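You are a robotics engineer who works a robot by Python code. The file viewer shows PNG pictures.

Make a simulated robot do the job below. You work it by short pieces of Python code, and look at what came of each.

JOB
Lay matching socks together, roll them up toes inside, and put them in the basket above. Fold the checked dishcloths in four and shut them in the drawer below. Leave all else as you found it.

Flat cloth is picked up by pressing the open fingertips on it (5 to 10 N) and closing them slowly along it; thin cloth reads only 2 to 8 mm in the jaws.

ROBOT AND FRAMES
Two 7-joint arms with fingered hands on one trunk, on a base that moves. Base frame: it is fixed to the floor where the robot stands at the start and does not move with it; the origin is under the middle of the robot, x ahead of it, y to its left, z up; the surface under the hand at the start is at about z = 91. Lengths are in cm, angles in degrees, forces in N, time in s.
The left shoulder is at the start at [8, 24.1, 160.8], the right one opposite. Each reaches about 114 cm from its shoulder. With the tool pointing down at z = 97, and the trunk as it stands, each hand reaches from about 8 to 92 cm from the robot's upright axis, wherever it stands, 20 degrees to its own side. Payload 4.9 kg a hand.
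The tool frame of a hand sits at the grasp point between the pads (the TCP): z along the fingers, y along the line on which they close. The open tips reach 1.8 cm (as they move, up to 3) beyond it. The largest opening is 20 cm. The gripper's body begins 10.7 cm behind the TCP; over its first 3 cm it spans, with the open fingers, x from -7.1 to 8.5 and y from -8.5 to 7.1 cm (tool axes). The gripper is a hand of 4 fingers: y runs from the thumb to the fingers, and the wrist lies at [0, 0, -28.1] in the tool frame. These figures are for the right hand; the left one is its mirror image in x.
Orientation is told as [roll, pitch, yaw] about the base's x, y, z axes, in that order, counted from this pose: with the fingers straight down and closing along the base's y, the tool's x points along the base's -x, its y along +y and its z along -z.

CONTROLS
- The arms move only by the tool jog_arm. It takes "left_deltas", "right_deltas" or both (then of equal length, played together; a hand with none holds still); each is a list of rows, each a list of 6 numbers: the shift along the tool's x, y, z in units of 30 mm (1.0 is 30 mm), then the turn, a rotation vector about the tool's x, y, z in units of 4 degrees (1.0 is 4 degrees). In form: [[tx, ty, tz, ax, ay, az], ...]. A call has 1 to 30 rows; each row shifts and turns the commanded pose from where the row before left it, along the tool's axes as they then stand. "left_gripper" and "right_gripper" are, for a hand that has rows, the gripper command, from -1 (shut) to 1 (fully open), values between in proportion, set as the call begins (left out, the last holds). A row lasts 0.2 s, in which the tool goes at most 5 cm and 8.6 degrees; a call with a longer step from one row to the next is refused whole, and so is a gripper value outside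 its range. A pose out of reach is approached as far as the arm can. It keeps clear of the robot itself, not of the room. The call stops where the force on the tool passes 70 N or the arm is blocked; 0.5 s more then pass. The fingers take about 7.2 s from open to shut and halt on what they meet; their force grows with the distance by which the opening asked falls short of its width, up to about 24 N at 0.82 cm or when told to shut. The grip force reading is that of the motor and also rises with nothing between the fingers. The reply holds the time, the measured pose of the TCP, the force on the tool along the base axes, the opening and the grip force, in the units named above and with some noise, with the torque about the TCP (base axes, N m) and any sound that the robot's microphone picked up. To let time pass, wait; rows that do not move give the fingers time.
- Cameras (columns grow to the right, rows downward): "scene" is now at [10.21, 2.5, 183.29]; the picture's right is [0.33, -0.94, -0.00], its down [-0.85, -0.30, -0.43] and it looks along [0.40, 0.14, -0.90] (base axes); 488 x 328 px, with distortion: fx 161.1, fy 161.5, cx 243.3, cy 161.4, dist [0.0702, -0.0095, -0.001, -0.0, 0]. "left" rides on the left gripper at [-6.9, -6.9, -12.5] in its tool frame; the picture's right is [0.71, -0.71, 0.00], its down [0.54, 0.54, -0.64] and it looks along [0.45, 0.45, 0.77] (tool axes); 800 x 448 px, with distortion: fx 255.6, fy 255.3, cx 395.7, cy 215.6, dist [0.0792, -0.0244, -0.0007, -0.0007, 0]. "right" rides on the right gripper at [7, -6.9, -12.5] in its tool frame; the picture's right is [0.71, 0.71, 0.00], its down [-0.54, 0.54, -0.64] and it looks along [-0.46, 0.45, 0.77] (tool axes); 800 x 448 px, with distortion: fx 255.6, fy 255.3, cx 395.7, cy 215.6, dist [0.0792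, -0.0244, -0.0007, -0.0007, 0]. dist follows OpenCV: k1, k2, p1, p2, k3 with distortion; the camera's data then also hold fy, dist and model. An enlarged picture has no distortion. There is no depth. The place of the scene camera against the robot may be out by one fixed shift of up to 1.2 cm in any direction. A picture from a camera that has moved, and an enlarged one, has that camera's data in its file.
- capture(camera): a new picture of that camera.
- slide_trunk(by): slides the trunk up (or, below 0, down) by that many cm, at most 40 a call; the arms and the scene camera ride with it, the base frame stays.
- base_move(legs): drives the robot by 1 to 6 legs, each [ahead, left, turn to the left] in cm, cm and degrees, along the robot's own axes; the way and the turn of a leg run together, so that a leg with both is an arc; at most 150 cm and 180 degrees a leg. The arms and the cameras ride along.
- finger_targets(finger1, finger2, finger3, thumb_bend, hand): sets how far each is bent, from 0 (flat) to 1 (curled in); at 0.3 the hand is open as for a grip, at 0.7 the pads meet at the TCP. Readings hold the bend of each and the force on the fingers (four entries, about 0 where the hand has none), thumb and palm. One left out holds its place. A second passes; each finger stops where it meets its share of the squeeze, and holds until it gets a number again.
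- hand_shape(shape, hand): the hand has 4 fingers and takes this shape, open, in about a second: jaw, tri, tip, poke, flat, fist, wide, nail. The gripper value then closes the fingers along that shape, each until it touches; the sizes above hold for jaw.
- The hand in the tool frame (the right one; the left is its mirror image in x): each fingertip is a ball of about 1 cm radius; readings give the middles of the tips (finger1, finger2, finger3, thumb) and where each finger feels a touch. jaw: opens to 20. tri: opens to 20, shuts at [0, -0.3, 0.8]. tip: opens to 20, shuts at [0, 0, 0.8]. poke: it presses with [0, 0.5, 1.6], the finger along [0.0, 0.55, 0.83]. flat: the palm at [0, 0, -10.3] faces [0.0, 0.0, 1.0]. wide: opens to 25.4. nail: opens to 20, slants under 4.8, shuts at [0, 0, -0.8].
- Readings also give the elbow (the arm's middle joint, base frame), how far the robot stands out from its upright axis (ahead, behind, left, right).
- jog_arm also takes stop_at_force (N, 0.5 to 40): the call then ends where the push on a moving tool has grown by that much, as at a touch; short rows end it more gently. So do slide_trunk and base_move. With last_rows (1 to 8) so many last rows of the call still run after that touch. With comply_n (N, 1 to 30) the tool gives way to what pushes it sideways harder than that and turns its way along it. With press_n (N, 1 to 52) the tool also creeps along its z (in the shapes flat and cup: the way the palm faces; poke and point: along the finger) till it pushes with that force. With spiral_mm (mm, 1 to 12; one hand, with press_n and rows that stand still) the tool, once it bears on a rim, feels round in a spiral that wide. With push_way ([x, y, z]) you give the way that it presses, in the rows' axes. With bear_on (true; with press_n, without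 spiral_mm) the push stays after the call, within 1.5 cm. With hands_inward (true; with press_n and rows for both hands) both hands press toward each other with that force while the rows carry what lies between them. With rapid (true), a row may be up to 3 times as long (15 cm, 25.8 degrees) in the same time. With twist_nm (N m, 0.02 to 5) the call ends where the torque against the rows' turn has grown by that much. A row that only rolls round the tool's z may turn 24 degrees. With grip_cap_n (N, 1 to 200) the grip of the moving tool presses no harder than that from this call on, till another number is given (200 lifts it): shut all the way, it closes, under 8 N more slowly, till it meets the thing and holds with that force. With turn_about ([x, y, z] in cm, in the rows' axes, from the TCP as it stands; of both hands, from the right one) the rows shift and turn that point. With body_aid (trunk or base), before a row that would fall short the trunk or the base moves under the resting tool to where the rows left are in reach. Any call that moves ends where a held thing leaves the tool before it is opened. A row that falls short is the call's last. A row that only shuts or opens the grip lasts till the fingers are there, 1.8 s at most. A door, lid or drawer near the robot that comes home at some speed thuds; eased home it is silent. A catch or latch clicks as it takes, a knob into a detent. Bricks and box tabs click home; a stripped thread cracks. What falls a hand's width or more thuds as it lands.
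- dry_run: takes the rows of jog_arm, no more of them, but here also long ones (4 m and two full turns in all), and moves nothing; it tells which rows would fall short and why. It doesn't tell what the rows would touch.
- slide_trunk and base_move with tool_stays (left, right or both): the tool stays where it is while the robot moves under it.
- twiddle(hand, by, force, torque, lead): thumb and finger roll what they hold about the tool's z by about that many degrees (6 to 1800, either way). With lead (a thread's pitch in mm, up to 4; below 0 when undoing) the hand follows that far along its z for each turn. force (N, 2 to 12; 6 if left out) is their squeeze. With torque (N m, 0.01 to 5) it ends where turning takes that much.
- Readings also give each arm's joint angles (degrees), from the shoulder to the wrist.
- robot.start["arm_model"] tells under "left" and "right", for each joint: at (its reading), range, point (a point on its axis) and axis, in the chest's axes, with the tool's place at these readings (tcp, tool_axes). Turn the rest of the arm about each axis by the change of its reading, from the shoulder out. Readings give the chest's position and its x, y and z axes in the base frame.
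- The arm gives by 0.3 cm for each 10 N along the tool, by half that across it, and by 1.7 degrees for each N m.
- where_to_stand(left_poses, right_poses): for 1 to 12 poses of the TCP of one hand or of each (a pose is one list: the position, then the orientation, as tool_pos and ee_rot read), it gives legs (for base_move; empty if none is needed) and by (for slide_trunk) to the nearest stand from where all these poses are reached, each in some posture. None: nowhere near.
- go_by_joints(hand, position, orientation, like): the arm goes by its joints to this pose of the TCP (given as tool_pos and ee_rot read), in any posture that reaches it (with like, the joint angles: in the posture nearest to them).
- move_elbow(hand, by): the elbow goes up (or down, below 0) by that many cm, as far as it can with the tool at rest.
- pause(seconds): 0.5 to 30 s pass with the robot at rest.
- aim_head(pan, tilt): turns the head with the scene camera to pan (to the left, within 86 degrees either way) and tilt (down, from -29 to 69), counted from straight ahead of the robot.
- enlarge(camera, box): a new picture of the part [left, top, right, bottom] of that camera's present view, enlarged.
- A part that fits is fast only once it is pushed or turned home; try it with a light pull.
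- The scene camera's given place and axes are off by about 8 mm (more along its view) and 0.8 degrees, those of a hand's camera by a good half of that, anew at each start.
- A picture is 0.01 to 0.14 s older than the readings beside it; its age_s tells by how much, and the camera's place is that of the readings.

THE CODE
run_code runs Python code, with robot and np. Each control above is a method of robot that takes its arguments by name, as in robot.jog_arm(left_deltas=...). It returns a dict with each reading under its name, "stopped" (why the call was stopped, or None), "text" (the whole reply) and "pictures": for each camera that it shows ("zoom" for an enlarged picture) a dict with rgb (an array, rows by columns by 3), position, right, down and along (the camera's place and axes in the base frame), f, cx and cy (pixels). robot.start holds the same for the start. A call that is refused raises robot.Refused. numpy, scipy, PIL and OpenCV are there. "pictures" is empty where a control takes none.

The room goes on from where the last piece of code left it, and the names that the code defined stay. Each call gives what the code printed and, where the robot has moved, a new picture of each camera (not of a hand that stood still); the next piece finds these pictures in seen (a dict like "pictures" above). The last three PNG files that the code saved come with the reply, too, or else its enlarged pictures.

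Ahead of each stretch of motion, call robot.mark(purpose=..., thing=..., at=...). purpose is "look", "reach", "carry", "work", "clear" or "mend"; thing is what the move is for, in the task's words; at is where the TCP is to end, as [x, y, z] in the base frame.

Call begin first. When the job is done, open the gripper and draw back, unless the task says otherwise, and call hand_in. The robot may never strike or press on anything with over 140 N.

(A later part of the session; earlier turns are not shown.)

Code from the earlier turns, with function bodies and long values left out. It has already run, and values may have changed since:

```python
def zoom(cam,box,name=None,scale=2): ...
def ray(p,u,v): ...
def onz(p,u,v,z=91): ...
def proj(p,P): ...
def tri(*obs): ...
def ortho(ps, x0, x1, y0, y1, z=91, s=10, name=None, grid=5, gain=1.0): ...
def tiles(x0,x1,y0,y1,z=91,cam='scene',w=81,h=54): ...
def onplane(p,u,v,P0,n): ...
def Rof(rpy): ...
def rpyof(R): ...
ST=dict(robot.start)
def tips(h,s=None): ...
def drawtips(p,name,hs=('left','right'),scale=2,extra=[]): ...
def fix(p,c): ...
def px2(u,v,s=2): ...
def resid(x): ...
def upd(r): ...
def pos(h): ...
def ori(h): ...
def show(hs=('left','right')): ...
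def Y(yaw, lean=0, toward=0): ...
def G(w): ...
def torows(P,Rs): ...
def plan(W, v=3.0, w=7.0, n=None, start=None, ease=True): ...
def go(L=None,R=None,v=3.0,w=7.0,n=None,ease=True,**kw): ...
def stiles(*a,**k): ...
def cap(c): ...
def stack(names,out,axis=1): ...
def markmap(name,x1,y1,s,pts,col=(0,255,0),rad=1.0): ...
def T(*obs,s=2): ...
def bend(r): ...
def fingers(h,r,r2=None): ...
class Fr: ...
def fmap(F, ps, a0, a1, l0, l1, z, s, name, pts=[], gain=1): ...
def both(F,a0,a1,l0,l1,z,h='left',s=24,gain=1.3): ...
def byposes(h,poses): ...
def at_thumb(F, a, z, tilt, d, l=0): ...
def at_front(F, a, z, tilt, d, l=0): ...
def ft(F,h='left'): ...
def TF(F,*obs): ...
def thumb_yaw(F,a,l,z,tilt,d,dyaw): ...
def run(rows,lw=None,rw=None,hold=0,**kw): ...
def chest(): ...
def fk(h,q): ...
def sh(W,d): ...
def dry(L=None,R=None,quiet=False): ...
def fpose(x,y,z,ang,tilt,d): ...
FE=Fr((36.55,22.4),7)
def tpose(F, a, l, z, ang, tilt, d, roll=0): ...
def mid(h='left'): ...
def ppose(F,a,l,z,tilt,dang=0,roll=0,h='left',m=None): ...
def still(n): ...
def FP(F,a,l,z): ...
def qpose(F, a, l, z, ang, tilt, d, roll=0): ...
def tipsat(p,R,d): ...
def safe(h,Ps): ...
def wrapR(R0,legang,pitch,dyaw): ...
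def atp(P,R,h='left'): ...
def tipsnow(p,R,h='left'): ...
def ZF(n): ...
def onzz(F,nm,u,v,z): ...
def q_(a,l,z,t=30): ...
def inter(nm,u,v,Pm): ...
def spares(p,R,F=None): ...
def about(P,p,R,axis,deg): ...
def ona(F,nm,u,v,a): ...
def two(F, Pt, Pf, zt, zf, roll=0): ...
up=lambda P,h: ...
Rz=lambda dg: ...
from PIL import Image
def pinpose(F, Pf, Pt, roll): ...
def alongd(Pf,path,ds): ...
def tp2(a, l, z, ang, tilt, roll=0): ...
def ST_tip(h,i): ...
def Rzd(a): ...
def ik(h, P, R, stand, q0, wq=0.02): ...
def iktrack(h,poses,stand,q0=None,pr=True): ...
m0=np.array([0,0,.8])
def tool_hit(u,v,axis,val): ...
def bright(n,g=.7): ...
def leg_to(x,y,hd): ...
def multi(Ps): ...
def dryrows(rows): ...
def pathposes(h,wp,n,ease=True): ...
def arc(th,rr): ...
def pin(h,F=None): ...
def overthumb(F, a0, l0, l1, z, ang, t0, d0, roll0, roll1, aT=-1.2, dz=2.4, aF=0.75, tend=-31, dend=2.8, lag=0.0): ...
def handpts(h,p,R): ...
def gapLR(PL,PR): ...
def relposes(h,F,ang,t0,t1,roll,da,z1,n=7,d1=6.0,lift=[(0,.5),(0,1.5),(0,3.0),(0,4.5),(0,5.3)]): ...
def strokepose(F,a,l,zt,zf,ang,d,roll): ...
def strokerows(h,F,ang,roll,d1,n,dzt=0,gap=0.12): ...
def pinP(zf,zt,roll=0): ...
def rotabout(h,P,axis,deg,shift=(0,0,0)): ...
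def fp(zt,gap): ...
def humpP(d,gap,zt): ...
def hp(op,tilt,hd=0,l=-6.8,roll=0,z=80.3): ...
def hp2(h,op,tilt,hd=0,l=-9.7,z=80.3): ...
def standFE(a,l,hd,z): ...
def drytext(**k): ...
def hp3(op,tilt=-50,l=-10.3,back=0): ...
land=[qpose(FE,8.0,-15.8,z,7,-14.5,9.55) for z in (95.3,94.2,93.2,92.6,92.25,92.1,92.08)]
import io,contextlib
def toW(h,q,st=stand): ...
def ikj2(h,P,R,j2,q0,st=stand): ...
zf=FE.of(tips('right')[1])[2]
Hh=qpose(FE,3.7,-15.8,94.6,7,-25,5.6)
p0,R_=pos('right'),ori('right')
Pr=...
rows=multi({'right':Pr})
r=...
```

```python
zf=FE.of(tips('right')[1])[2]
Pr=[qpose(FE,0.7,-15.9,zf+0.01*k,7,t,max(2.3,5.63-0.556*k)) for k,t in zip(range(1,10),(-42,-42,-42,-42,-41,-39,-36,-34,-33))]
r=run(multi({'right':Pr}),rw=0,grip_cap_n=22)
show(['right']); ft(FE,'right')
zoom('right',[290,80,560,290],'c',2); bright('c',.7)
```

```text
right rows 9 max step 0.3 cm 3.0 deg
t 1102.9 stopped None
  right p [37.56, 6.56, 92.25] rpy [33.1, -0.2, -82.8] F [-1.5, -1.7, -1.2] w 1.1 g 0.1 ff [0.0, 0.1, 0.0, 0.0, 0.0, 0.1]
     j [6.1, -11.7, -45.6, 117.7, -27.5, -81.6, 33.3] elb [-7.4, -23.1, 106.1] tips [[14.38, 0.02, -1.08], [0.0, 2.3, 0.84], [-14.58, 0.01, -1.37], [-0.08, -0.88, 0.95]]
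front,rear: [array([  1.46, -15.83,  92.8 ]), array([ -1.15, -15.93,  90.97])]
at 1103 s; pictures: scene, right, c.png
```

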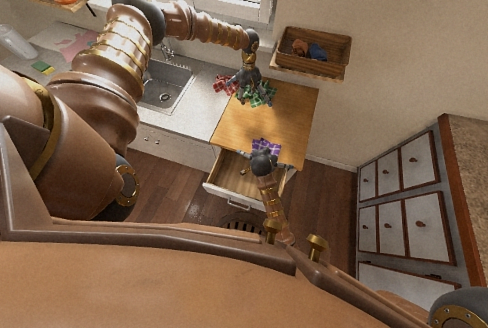

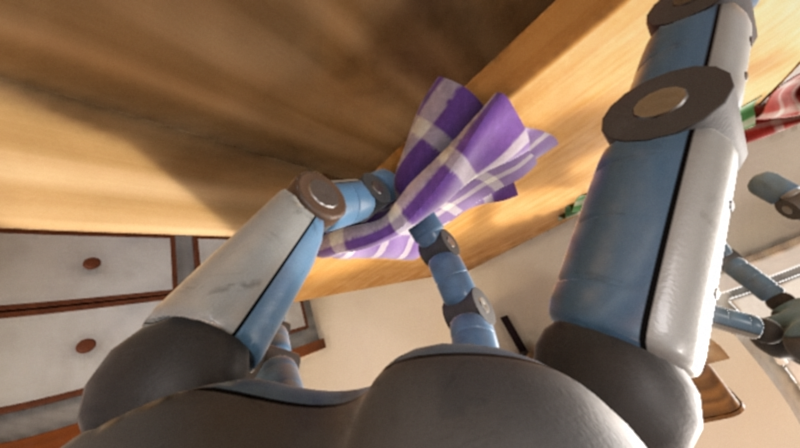

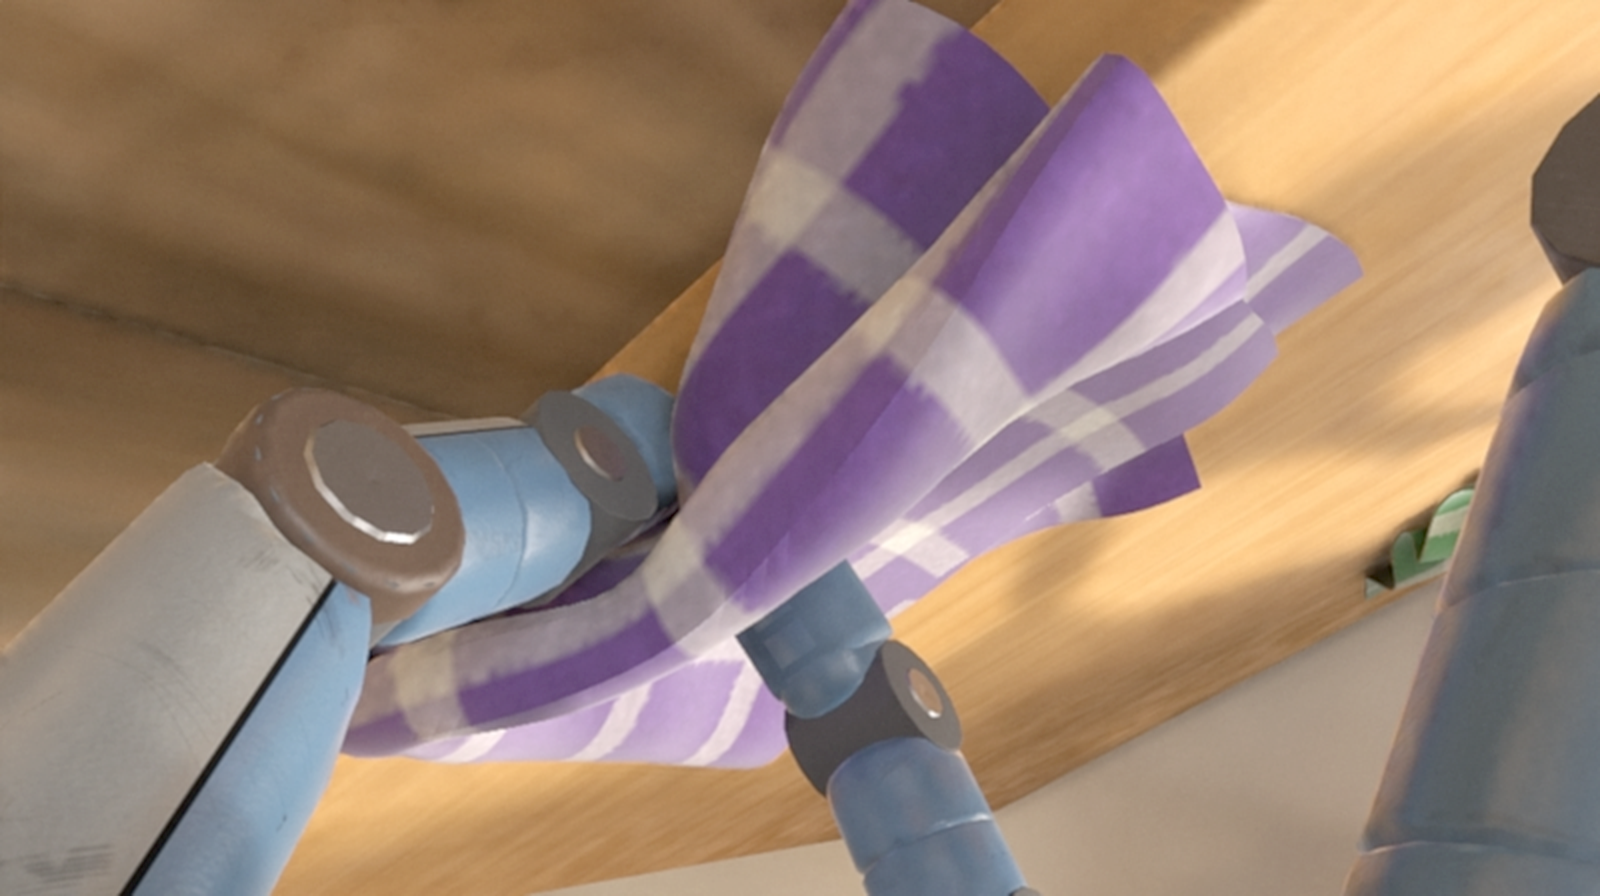

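```python
r=run({'right':[[0.]*6]*4},rw=0,grip_cap_n=22); show(['right']); ft(FE,'right')
if ST['right_grip_force']>8:
    pp=pin('right')
    W=[ppose(FE,pp[0]-0.6,pp[1],pp[2]+4.5,-32,0,0,'right')]
    robot.mark(purpose='carry',thing='purple checked dishcloth, folded in four',at=[round(float(x),1) for x in W[0][0]])
    r=go(R=W,v=1.0); show(['right'])
zoom('right',[290,80,560,290],'c',2); bright('c',.7)
zoom('scene',[240,125,300,175],'a',2); bright('a',.75)
```

```text
t 1104.8 stopped None
  right p [37.55, 6.52, 92.48] rpy [33.3, -0.1, -82.9] F [-2.7, -2.3, 3.6] w 0.04 g 21.8 ff [0.0, 0.1, 0.0, 0.0, 0.1, 0.0]
     j [6.1, -11.7, -45.6, 118.0, -27.6, -81.6, 33.3] elb [-7.4, -23.1, 106.1] tips [[12.18, 0.02, 0.45], [0.04, 1.27, 0.84], [-12.31, -0.02, 0.33], [-0.01, -0.84, 0.9]]
front,rear: [array([  0.58, -15.84,  92.48]), array([ -1.15, -15.9 ,  91.27])]
t 1106.6 stopped None
  right p [37.16, 6.44, 96.83] rpy [31.6, -0.2, -83.4] F [0.6, -0.4, -0.4] w 0.02 g 22.2 ff [0.0, 0.1, 0.0, 0.0, 0.0, 0.0]
     j [5.8, -8.4, -47.7, 122.8, -26.1, -90.9, 33.4] elb [-5.0, -23.0, 105.9] tips [[11.53, 0.0, 0.53], [0.04, 1.27, 0.84], [-11.6, 0.0, 0.65], [-0.06, -0.66, 0.88]]
at 1107 s; pictures: scene, right, c.png, a.png
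```

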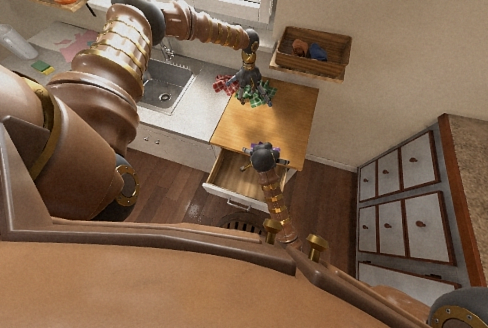

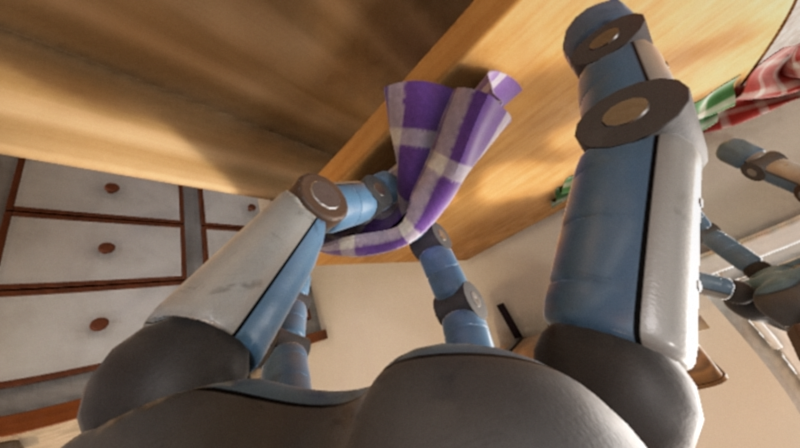

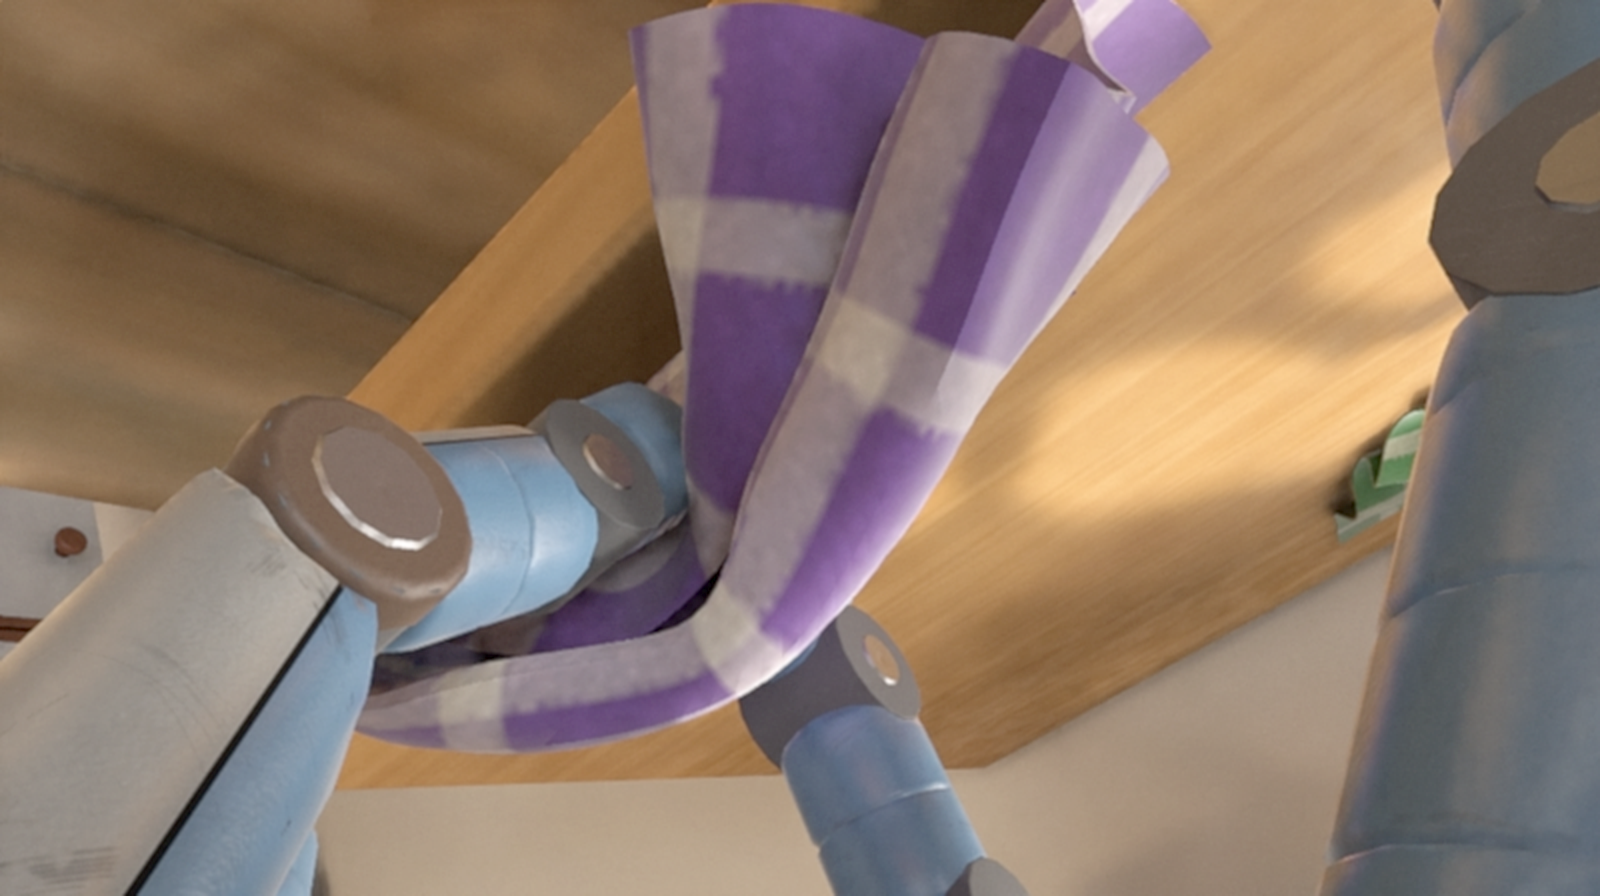

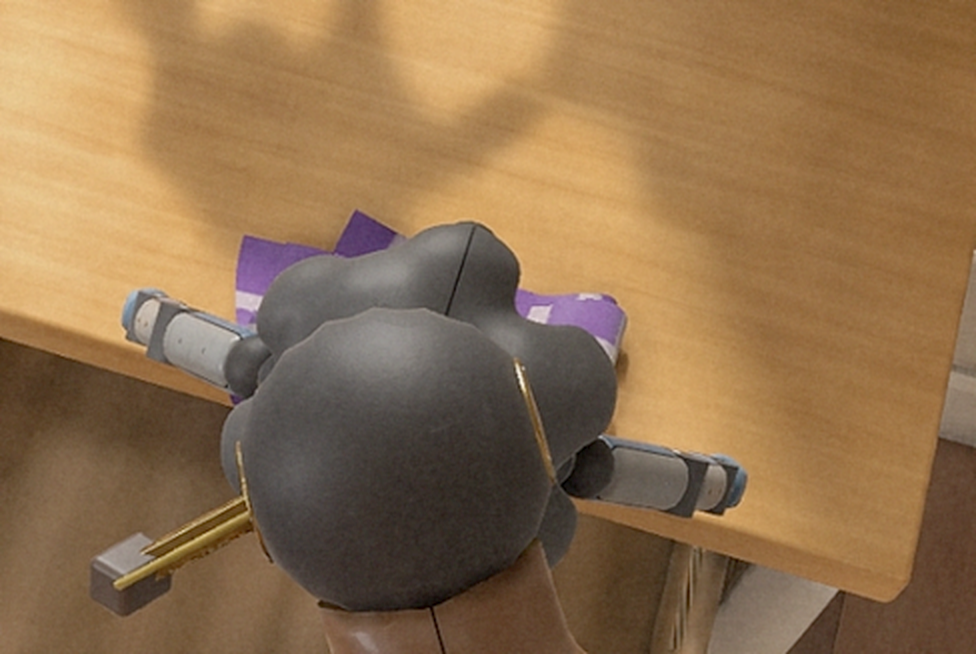

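```python
import inspect
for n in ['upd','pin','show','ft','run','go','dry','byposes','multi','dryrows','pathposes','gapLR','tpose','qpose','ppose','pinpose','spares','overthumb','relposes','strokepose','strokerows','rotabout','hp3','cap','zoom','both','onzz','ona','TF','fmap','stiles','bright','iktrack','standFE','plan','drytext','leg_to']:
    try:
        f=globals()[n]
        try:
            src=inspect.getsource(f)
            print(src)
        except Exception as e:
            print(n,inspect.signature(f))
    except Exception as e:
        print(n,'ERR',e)
show()
print(m0)
```

```text
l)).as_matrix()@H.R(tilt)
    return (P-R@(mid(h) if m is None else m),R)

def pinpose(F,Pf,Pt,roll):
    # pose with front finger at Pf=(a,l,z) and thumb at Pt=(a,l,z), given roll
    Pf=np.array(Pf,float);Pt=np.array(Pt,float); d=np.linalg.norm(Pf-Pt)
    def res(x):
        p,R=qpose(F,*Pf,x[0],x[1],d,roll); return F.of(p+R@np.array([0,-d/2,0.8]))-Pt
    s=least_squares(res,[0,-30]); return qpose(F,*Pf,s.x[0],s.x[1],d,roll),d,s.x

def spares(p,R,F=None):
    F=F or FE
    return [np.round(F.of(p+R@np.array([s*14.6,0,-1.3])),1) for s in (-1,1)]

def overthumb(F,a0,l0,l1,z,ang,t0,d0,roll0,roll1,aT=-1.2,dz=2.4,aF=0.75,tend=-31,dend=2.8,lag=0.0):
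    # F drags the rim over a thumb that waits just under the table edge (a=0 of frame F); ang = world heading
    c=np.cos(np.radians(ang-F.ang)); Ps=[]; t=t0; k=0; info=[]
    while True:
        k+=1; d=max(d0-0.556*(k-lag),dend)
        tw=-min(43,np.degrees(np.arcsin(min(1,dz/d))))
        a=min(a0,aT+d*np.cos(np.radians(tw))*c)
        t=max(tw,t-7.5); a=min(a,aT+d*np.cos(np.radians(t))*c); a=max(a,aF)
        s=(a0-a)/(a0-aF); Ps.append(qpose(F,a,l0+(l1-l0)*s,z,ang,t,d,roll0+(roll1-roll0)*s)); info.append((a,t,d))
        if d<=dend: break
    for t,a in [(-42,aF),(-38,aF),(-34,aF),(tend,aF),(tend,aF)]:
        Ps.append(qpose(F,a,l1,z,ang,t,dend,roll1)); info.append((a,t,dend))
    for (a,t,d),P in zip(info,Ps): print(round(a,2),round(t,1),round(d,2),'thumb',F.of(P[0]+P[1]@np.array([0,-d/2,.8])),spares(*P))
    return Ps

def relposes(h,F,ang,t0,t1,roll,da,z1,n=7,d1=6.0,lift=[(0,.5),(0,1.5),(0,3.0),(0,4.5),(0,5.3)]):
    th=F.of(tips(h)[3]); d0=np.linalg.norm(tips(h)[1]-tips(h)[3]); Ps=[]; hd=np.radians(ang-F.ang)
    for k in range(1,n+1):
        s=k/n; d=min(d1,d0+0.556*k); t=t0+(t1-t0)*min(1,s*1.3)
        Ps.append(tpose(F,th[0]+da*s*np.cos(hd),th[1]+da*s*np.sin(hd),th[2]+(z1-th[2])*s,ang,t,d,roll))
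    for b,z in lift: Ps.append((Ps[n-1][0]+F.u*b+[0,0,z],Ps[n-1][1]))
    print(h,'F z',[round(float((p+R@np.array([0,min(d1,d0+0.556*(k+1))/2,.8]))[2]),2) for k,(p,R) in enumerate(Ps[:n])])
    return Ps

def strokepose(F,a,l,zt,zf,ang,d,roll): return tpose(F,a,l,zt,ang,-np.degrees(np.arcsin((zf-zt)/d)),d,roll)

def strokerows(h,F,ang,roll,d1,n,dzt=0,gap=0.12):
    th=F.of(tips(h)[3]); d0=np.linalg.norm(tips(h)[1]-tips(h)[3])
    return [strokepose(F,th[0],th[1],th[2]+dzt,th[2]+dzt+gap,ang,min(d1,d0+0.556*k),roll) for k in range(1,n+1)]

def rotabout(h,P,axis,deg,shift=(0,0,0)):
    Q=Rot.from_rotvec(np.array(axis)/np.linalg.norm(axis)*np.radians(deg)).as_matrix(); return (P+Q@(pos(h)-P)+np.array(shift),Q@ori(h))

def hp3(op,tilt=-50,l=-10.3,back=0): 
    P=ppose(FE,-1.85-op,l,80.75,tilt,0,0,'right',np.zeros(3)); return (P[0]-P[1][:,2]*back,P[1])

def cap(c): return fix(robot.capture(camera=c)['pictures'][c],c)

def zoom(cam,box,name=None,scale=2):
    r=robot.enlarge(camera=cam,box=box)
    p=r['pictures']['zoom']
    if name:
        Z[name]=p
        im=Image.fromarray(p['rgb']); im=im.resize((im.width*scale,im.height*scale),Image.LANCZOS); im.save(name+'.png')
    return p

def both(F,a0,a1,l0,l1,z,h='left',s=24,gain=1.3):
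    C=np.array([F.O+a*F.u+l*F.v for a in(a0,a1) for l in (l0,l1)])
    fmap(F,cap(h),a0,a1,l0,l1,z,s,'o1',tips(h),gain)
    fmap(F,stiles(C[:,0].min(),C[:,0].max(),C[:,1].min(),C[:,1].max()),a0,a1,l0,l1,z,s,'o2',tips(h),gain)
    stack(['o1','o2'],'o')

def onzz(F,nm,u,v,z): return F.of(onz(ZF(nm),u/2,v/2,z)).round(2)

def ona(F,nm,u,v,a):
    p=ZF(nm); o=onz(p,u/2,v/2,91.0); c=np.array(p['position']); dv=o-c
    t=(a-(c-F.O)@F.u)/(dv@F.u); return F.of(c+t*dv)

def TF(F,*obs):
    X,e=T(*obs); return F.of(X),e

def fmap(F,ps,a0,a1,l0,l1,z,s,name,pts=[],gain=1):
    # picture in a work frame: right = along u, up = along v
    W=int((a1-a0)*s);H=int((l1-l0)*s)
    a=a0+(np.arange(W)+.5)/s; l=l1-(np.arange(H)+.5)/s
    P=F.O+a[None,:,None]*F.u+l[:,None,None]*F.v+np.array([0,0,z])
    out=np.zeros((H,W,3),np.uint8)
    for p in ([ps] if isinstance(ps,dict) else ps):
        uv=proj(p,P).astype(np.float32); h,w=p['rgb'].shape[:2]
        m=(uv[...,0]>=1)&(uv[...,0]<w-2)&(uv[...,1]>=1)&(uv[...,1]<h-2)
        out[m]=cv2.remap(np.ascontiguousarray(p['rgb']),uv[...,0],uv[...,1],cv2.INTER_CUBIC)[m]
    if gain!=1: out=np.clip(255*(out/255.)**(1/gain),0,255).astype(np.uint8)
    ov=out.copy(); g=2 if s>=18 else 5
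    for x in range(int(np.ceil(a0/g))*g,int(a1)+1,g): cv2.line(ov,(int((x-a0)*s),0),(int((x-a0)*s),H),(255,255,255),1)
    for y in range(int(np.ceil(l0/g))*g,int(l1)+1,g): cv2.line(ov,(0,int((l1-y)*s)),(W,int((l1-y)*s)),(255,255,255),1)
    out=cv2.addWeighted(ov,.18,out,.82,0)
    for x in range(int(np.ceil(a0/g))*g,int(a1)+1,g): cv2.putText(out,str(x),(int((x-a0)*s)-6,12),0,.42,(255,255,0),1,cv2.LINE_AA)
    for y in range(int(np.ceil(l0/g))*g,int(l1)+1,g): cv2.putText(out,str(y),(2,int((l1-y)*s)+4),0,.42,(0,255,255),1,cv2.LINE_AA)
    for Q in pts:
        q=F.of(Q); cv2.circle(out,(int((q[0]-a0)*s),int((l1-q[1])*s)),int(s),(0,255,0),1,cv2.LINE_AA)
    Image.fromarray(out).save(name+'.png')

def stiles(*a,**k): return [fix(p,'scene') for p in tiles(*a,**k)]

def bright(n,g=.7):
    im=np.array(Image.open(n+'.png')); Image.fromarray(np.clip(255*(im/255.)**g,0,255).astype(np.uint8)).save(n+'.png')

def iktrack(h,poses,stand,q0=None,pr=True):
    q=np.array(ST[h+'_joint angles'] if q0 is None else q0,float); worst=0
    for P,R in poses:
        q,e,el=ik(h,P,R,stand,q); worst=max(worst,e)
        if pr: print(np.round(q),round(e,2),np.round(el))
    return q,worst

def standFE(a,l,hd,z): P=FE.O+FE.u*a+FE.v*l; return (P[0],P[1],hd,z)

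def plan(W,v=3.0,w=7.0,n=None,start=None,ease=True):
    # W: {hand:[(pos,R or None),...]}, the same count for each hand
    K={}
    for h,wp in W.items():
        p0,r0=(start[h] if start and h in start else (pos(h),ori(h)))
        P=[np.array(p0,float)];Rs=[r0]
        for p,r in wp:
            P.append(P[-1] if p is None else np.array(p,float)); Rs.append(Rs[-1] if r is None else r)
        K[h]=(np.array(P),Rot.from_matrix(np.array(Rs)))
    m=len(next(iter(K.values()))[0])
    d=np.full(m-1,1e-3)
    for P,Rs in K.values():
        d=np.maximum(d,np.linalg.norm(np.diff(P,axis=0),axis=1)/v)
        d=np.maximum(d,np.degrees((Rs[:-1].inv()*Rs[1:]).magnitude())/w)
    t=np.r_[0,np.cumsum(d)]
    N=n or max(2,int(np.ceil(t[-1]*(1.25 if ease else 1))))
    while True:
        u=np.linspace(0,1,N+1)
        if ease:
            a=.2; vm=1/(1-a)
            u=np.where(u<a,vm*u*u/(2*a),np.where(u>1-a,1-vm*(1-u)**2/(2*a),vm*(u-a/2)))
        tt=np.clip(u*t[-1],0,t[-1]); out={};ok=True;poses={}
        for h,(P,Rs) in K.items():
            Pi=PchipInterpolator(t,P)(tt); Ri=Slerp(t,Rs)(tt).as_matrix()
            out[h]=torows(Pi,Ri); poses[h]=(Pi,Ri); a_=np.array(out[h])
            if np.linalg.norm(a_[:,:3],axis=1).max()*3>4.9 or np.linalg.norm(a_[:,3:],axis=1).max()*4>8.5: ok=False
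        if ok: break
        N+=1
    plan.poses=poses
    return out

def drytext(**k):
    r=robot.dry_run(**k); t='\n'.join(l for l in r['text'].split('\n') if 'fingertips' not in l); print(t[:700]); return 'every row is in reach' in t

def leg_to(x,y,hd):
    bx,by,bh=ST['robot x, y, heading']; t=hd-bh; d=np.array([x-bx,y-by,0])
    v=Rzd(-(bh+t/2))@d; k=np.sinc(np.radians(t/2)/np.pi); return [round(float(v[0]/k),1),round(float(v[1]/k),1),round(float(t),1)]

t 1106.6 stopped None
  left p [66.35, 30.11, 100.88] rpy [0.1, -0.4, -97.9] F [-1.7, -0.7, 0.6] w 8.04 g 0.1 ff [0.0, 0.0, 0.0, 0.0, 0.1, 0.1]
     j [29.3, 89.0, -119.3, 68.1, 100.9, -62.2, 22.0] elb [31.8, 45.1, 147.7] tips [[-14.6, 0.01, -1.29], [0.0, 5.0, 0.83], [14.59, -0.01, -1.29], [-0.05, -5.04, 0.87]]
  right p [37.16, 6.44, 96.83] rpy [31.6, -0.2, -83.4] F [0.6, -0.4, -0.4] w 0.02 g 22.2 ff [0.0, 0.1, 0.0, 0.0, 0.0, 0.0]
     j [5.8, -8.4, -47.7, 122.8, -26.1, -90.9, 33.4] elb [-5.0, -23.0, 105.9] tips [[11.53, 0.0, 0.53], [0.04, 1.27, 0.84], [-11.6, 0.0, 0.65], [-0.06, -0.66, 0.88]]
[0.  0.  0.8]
at 1107 s; pictures: none, as the robot has not moved
```

```python
zoom('scene',[180,60,330,230],'a',2); bright('a',.8)
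zoom('right',[200,40,640,400],'b',2)
```

```text
at 1107 s; pictures: a.png, b.png
```

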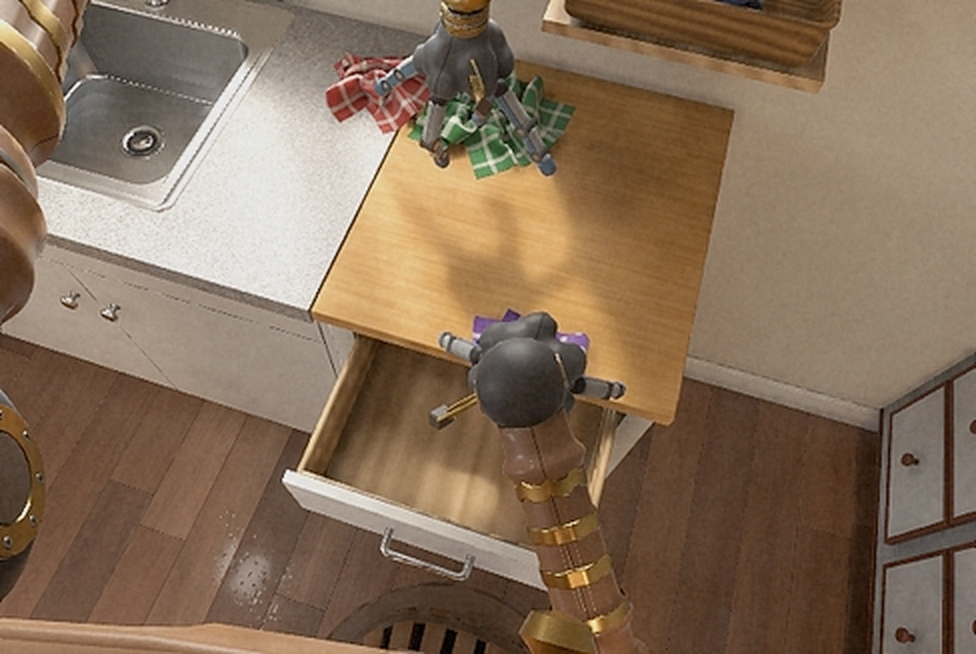

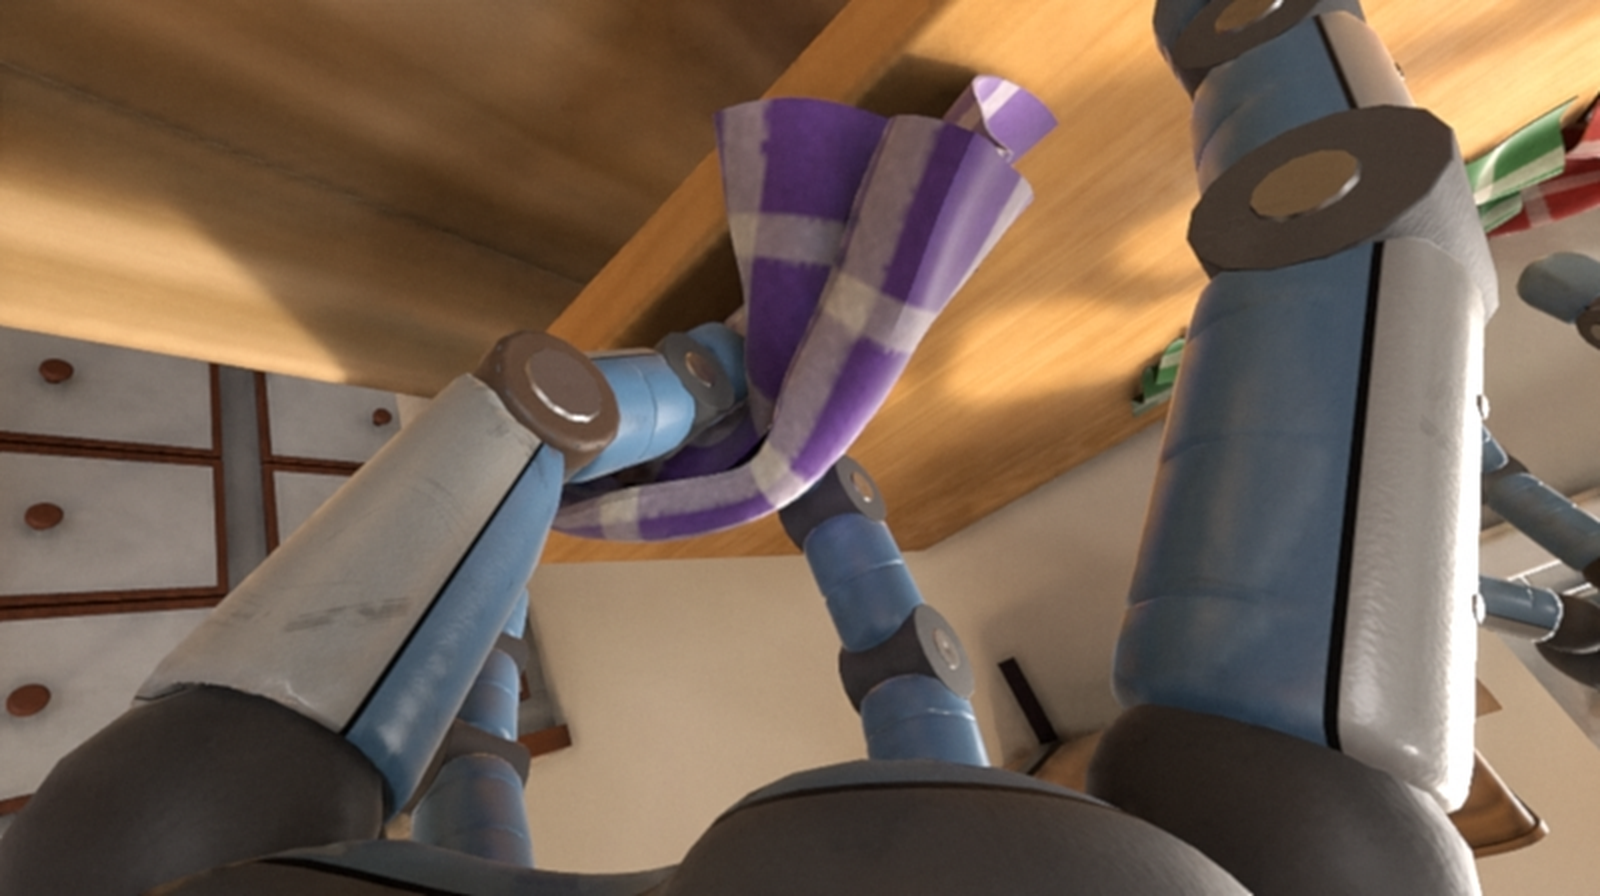

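```python
wp=[ppose(FE,-1.2,-16.1,101.5,-31,0,0,'right',m0),ppose(FE,-3.0,-16.4,104.8,-30,0,0,'right',m0),ppose(FE,-5.5,-16.8,104.5,-30,0,0,'right',m0)]
if dry(R=wp):
    robot.mark(purpose='carry',thing='folded purple dishcloth to the drawer',at=[float(x) for x in wp[-1][0]])
    r=go(R=wp,v=1.3,w=4)
    show(['right']); print(pin('right'))
    zoom('scene',[195,135,315,225],'a',2); bright('a',.8)
    zoom('right',[200,20,640,380],'b',1)
    p=cap('left'); Image.fromarray(p['rgb']).resize((1600,896),Image.LANCZOS).save('c.png')
```

```text
every row is in reach
t 1109.3 stopped None
  right p [32.71, 4.97, 105.11] rpy [30.0, 0.2, -82.7] F [2.7, 0.0, 0.2] w 0.02 g 21.8 ff [0.1, 0.0, 0.0, 0.0, 0.0, 0.0]
     j [3.1, -6.4, -49.9, 135.0, -26.6, -105.9, 31.7] elb [-3.7, -23.0, 105.8] tips [[11.53, 0.0, 0.53], [0.04, 1.27, 0.84], [-11.6, 0.0, 0.65], [-0.06, -0.66, 0.88]]
[ -5.24 -16.84 104.52]
at 1110 s; pictures: scene, right, a.png, b.png, c.png
```

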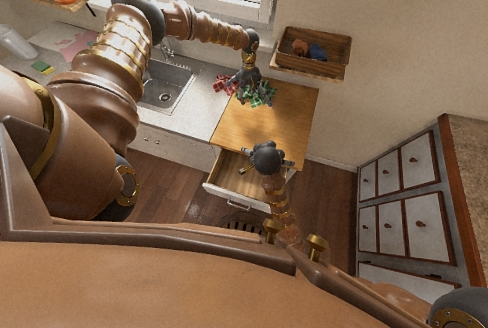

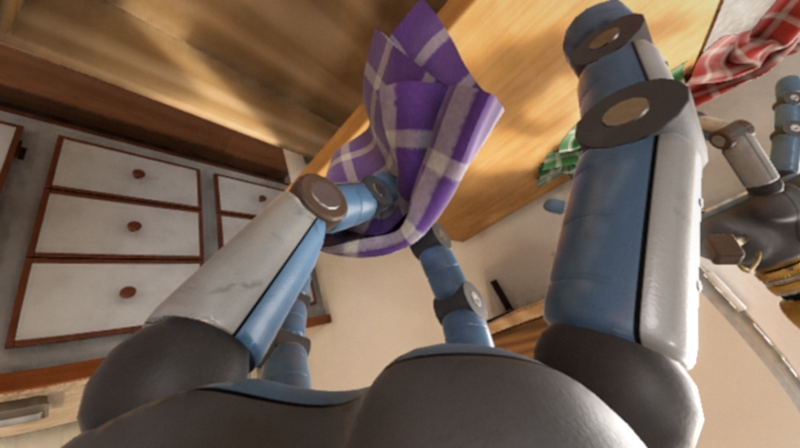

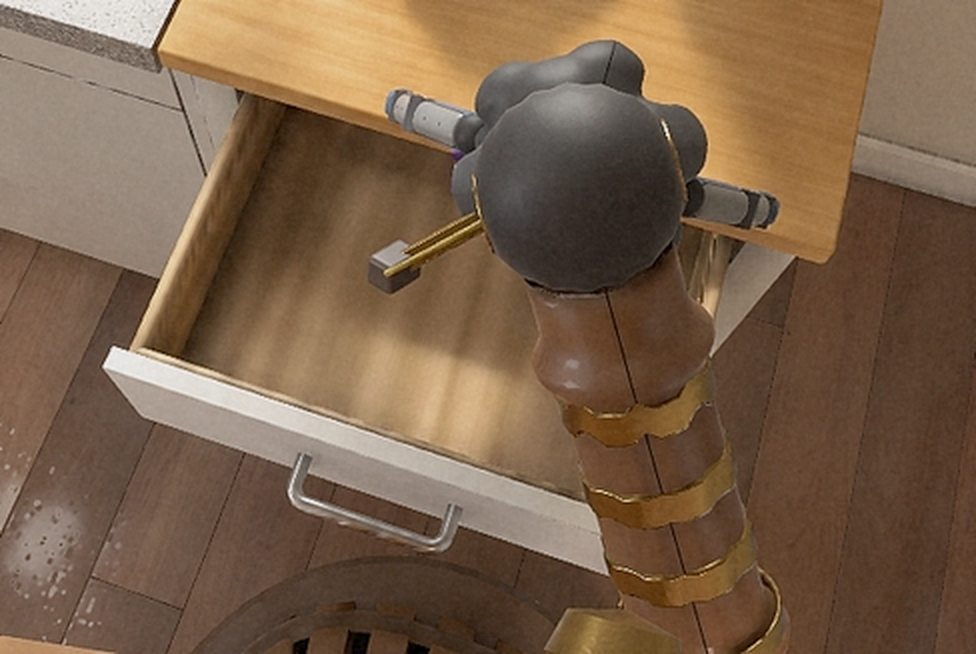

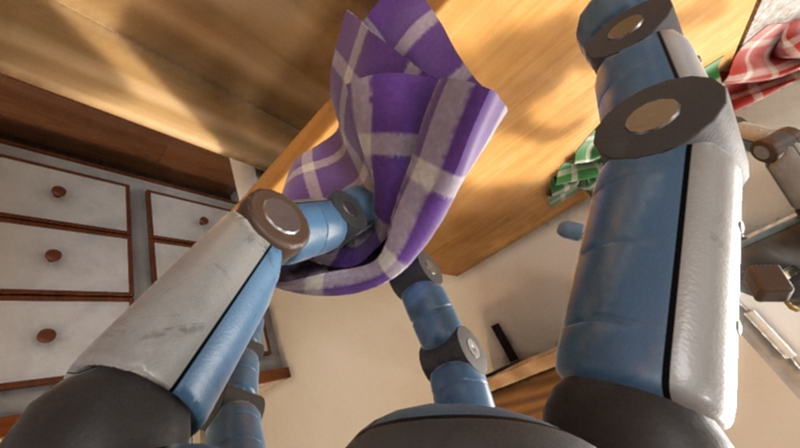

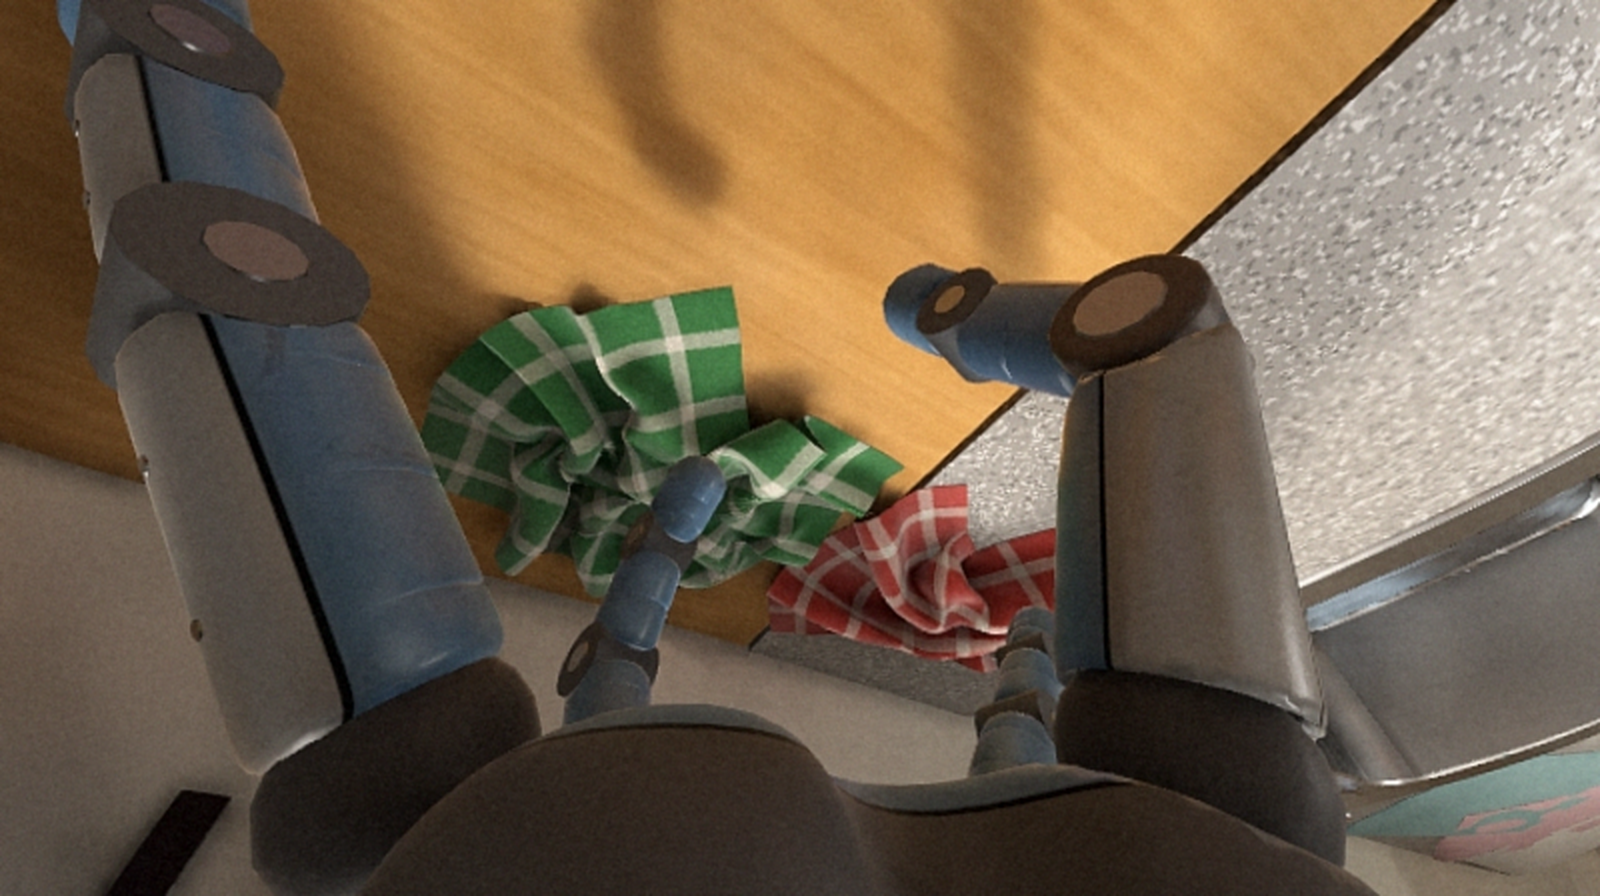

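```python
p=zoom('right',[280,0,560,280],'b',2)
def onsph(nm,u,v,C,r):
    p=ZF(nm); o=onz(p,u/2,v/2,60.0); c=np.array(p['position']); d=o-c; d/=np.linalg.norm(d)
    b=(c-C)@d; q=b*b-((c-C)@(c-C)-r*r)
    if q<0: return None
    return FE.of(c+d*(-b+np.sqrt(q)))
print(p['rgb'].shape)
```

```text
(448, 800, 3)
at 1110 s; pictures: b.png
```

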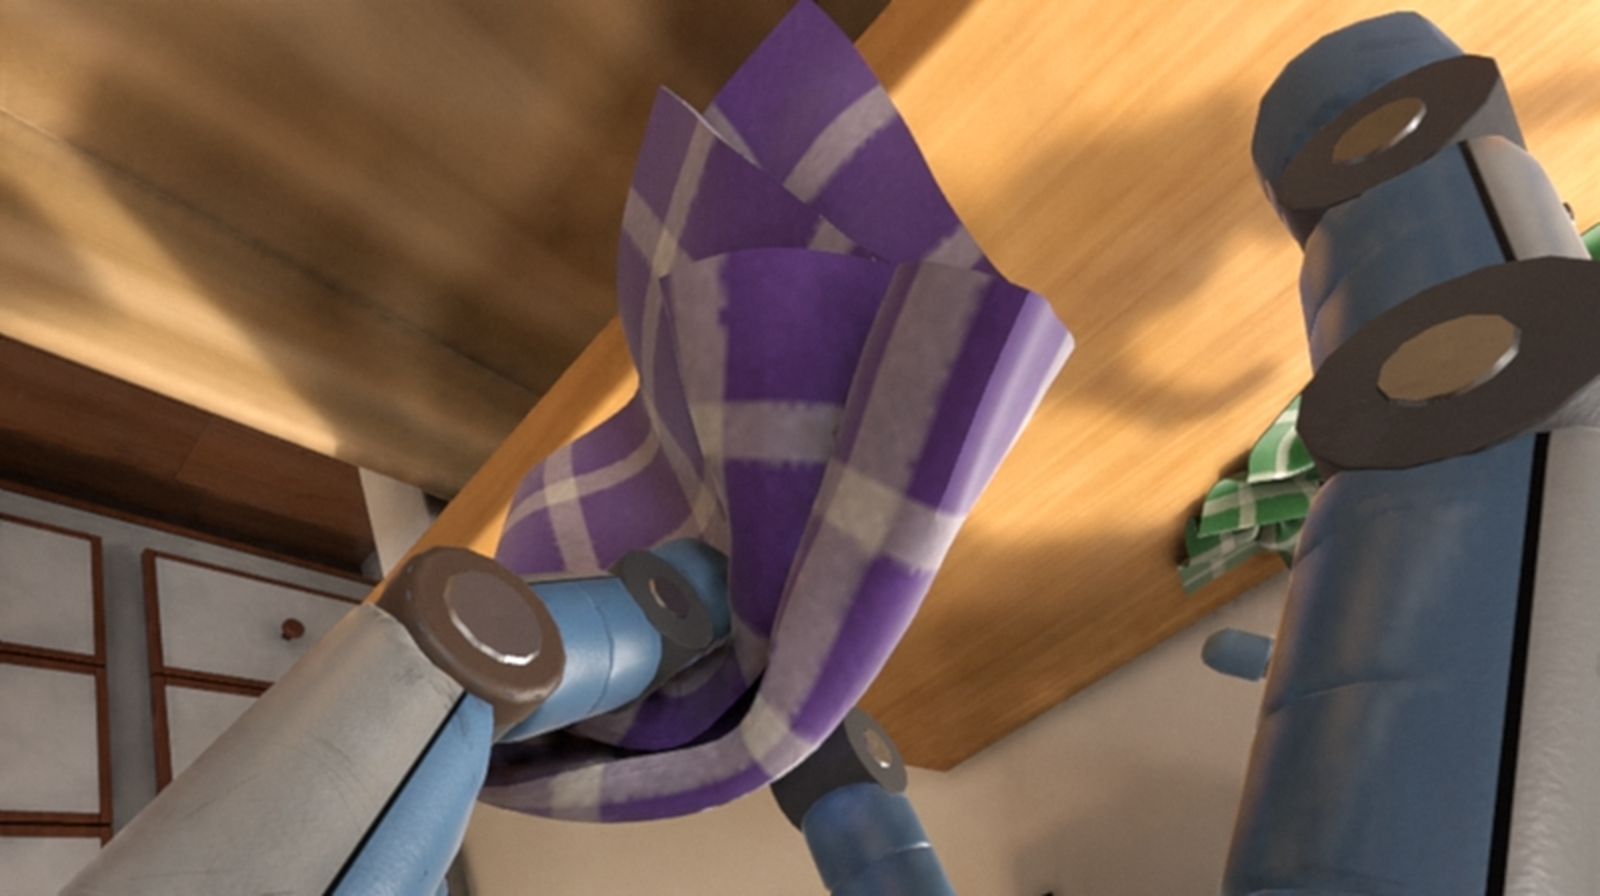

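```python
C=pos('right')+ori('right')@m0
print('cam',FE.of(np.array(ZF('b')['position'])))
for nm,u,v,r in [('top corner',805,0,14.5),('bottom corner',663,87,14.3),('lower edge mid',635,400,12.3),('right low',530,470,13),('near left corner',1072,345,8),('near left in',665,275,7.5)]:
    print(nm,onsph('b',u,v,C,r))
```

```text
cam [-18.15  -9.95 112.54]
top corner [-4.64 -8.84 92.35]
bottom corner [ -5.09 -12.36  90.84]
lower edge mid [ -0.99 -18.74  93.15]
right low [ -2.17 -22.53  93.23]
near left corner [ -3.93  -9.05 103.43]
near left in [ -6.57 -14.05  97.53]
at 1110 s; pictures: none, as the robot has not moved
```

```python
def boxd(Q,lo,hi):
    return np.linalg.norm(np.maximum(np.maximum(np.array(lo)-Q,Q-np.array(hi)),0),axis=1)
BOX={'panel':((-24.8,-32,72),(-21.7,12,88.2)),'table':((0,-37,87.5),(60,17,91.2)),'rwall':((-23,-31,74),(5,-29.3,86)),'lwall':((-23,9.6,74),(5,11.2,86)),'floor':((-23,-31,70),(30,12,75))}
def handshut(h,p,R,rs=11.6,d=2.0):
    s=1 if h=='right' else -1
    pts=[];rad=[]
    def seg(A,B,r,n=5):
        for t in np.linspace(0,1,n): pts.append(np.array(A)*(1-t)+np.array(B)*t); rad.append(r)
    for sg in (1,-1):
        seg((0,sg*d/2,.8),(0,sg*(3.2+d/4),-1.5),1.05,3); seg((0,sg*(3.2+d/4),-1.5),(0,sg*(5.3+d/4),-4.5),1.25,3); seg((0,sg*(5.3+d/4),-4.5),(0,sg*5,-11.5),1.5)
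        seg((sg*rs,0,.6),(sg*(rs-1),0,-5),1.2); seg((sg*(rs-1),0,-5),(sg*5,0,-11.5),1.5)
    seg((0,0,-15),(0,0,-16),7,2); seg((0,0,-20),(0,0,-28),4.8,3); seg((s*7,-6.9,-12.5),(s*7,-6.9,-14),2.0,2)
    return p+np.array(pts)@R.T,np.array(rad)
def clear(h,poses,rs=11.6,d=2.0):
    for p,R in poses:
        Q,r=handshut(h,p,R,rs,d); Q=np.array([FE.of(q) for q in Q])
        print(FE.of(p+R@m0).round(1),{k:round(float((boxd(Q,*b)-r).min()),1) for k,b in BOX.items()})
l=-15.7
W=[(-6.8,-16.4,101.5,-30),(-5.8,-16,96,-30),(-3.7,l,90.0,-31),(-4.0,l,88.3,-31),(-8.0,l,86.2,-29),(-11.6,l,82.8,-22),(-13.8,l,79.6,-14)]
wp=[ppose(FE,a,l_,z,t,0,0,'right',m0) for a,l_,z,t in W]
clear('right',wp)
dry(R=wp)
```

```text
[ -6.8 -16.4 101.5] {'panel': 15.1, 'table': 11.3, 'rwall': 14.5, 'lwall': 20.1, 'floor': 24.9}
[ -5.8 -16.   96. ] {'panel': 11.1, 'table': 6.2, 'rwall': 9.1, 'lwall': 16.1, 'floor': 19.4}
[ -3.7 -15.7  90. ] {'panel': 9.0, 'table': 1.4, 'rwall': 3.4, 'lwall': 13.1, 'floor': 13.4}
[ -4.  -15.7  88.3] {'panel': 7.4, 'table': 1.0, 'rwall': 2.0, 'lwall': 12.7, 'floor': 11.7}
[ -8.  -15.7  86.2] {'panel': 4.1, 'table': 4.5, 'rwall': 0.8, 'lwall': 12.5, 'floor': 9.7}
[-11.6 -15.7  82.8] {'panel': 0.4, 'table': 6.7, 'rwall': 0.8, 'lwall': 12.5, 'floor': 6.4}
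[-13.8 -15.7  79.6] {'panel': -1.0, 'table': 8.1, 'rwall': 0.8, 'lwall': 12.5, 'floor': 3.3}
every row is in reach
at 1110 s; pictures: scene
```

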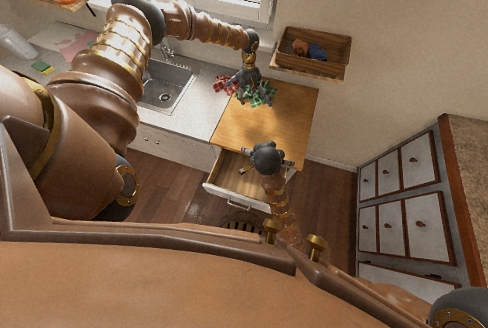

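```python
def ontool(h,p,u,v,x):
    o=onz(p,u,v,60.0) ; c=np.array(p['position'])
    d=np.array(p['along'])+np.array(p['right'])*(u-p['cx'])/p['f']+np.array(p['down'])*(v-p['cy'])/p['f']
    ct=ori(h).T@(c-pos(h)); dt=ori(h).T@d; t=(x-ct[0])/dt[0]; return (ct+t*dt).round(1)
p=ZF('b')
for nm,u,v,x in [('thumb knuckle',492,615,1.3),('thumb distal',668,595,1.1),('F distal',877,748,1.1)]:
    print(nm,ontool('right',p,u/2,v/2,x))
p=zoom('right',[0,0,800,448],'c',2)
```

```text
thumb knuckle [ 1.3 -4.8 -4.8]
thumb distal [ 1.1 -2.2 -1.5]
F distal [ 1.1  3.1 -1. ]
at 1110 s; pictures: c.png
```

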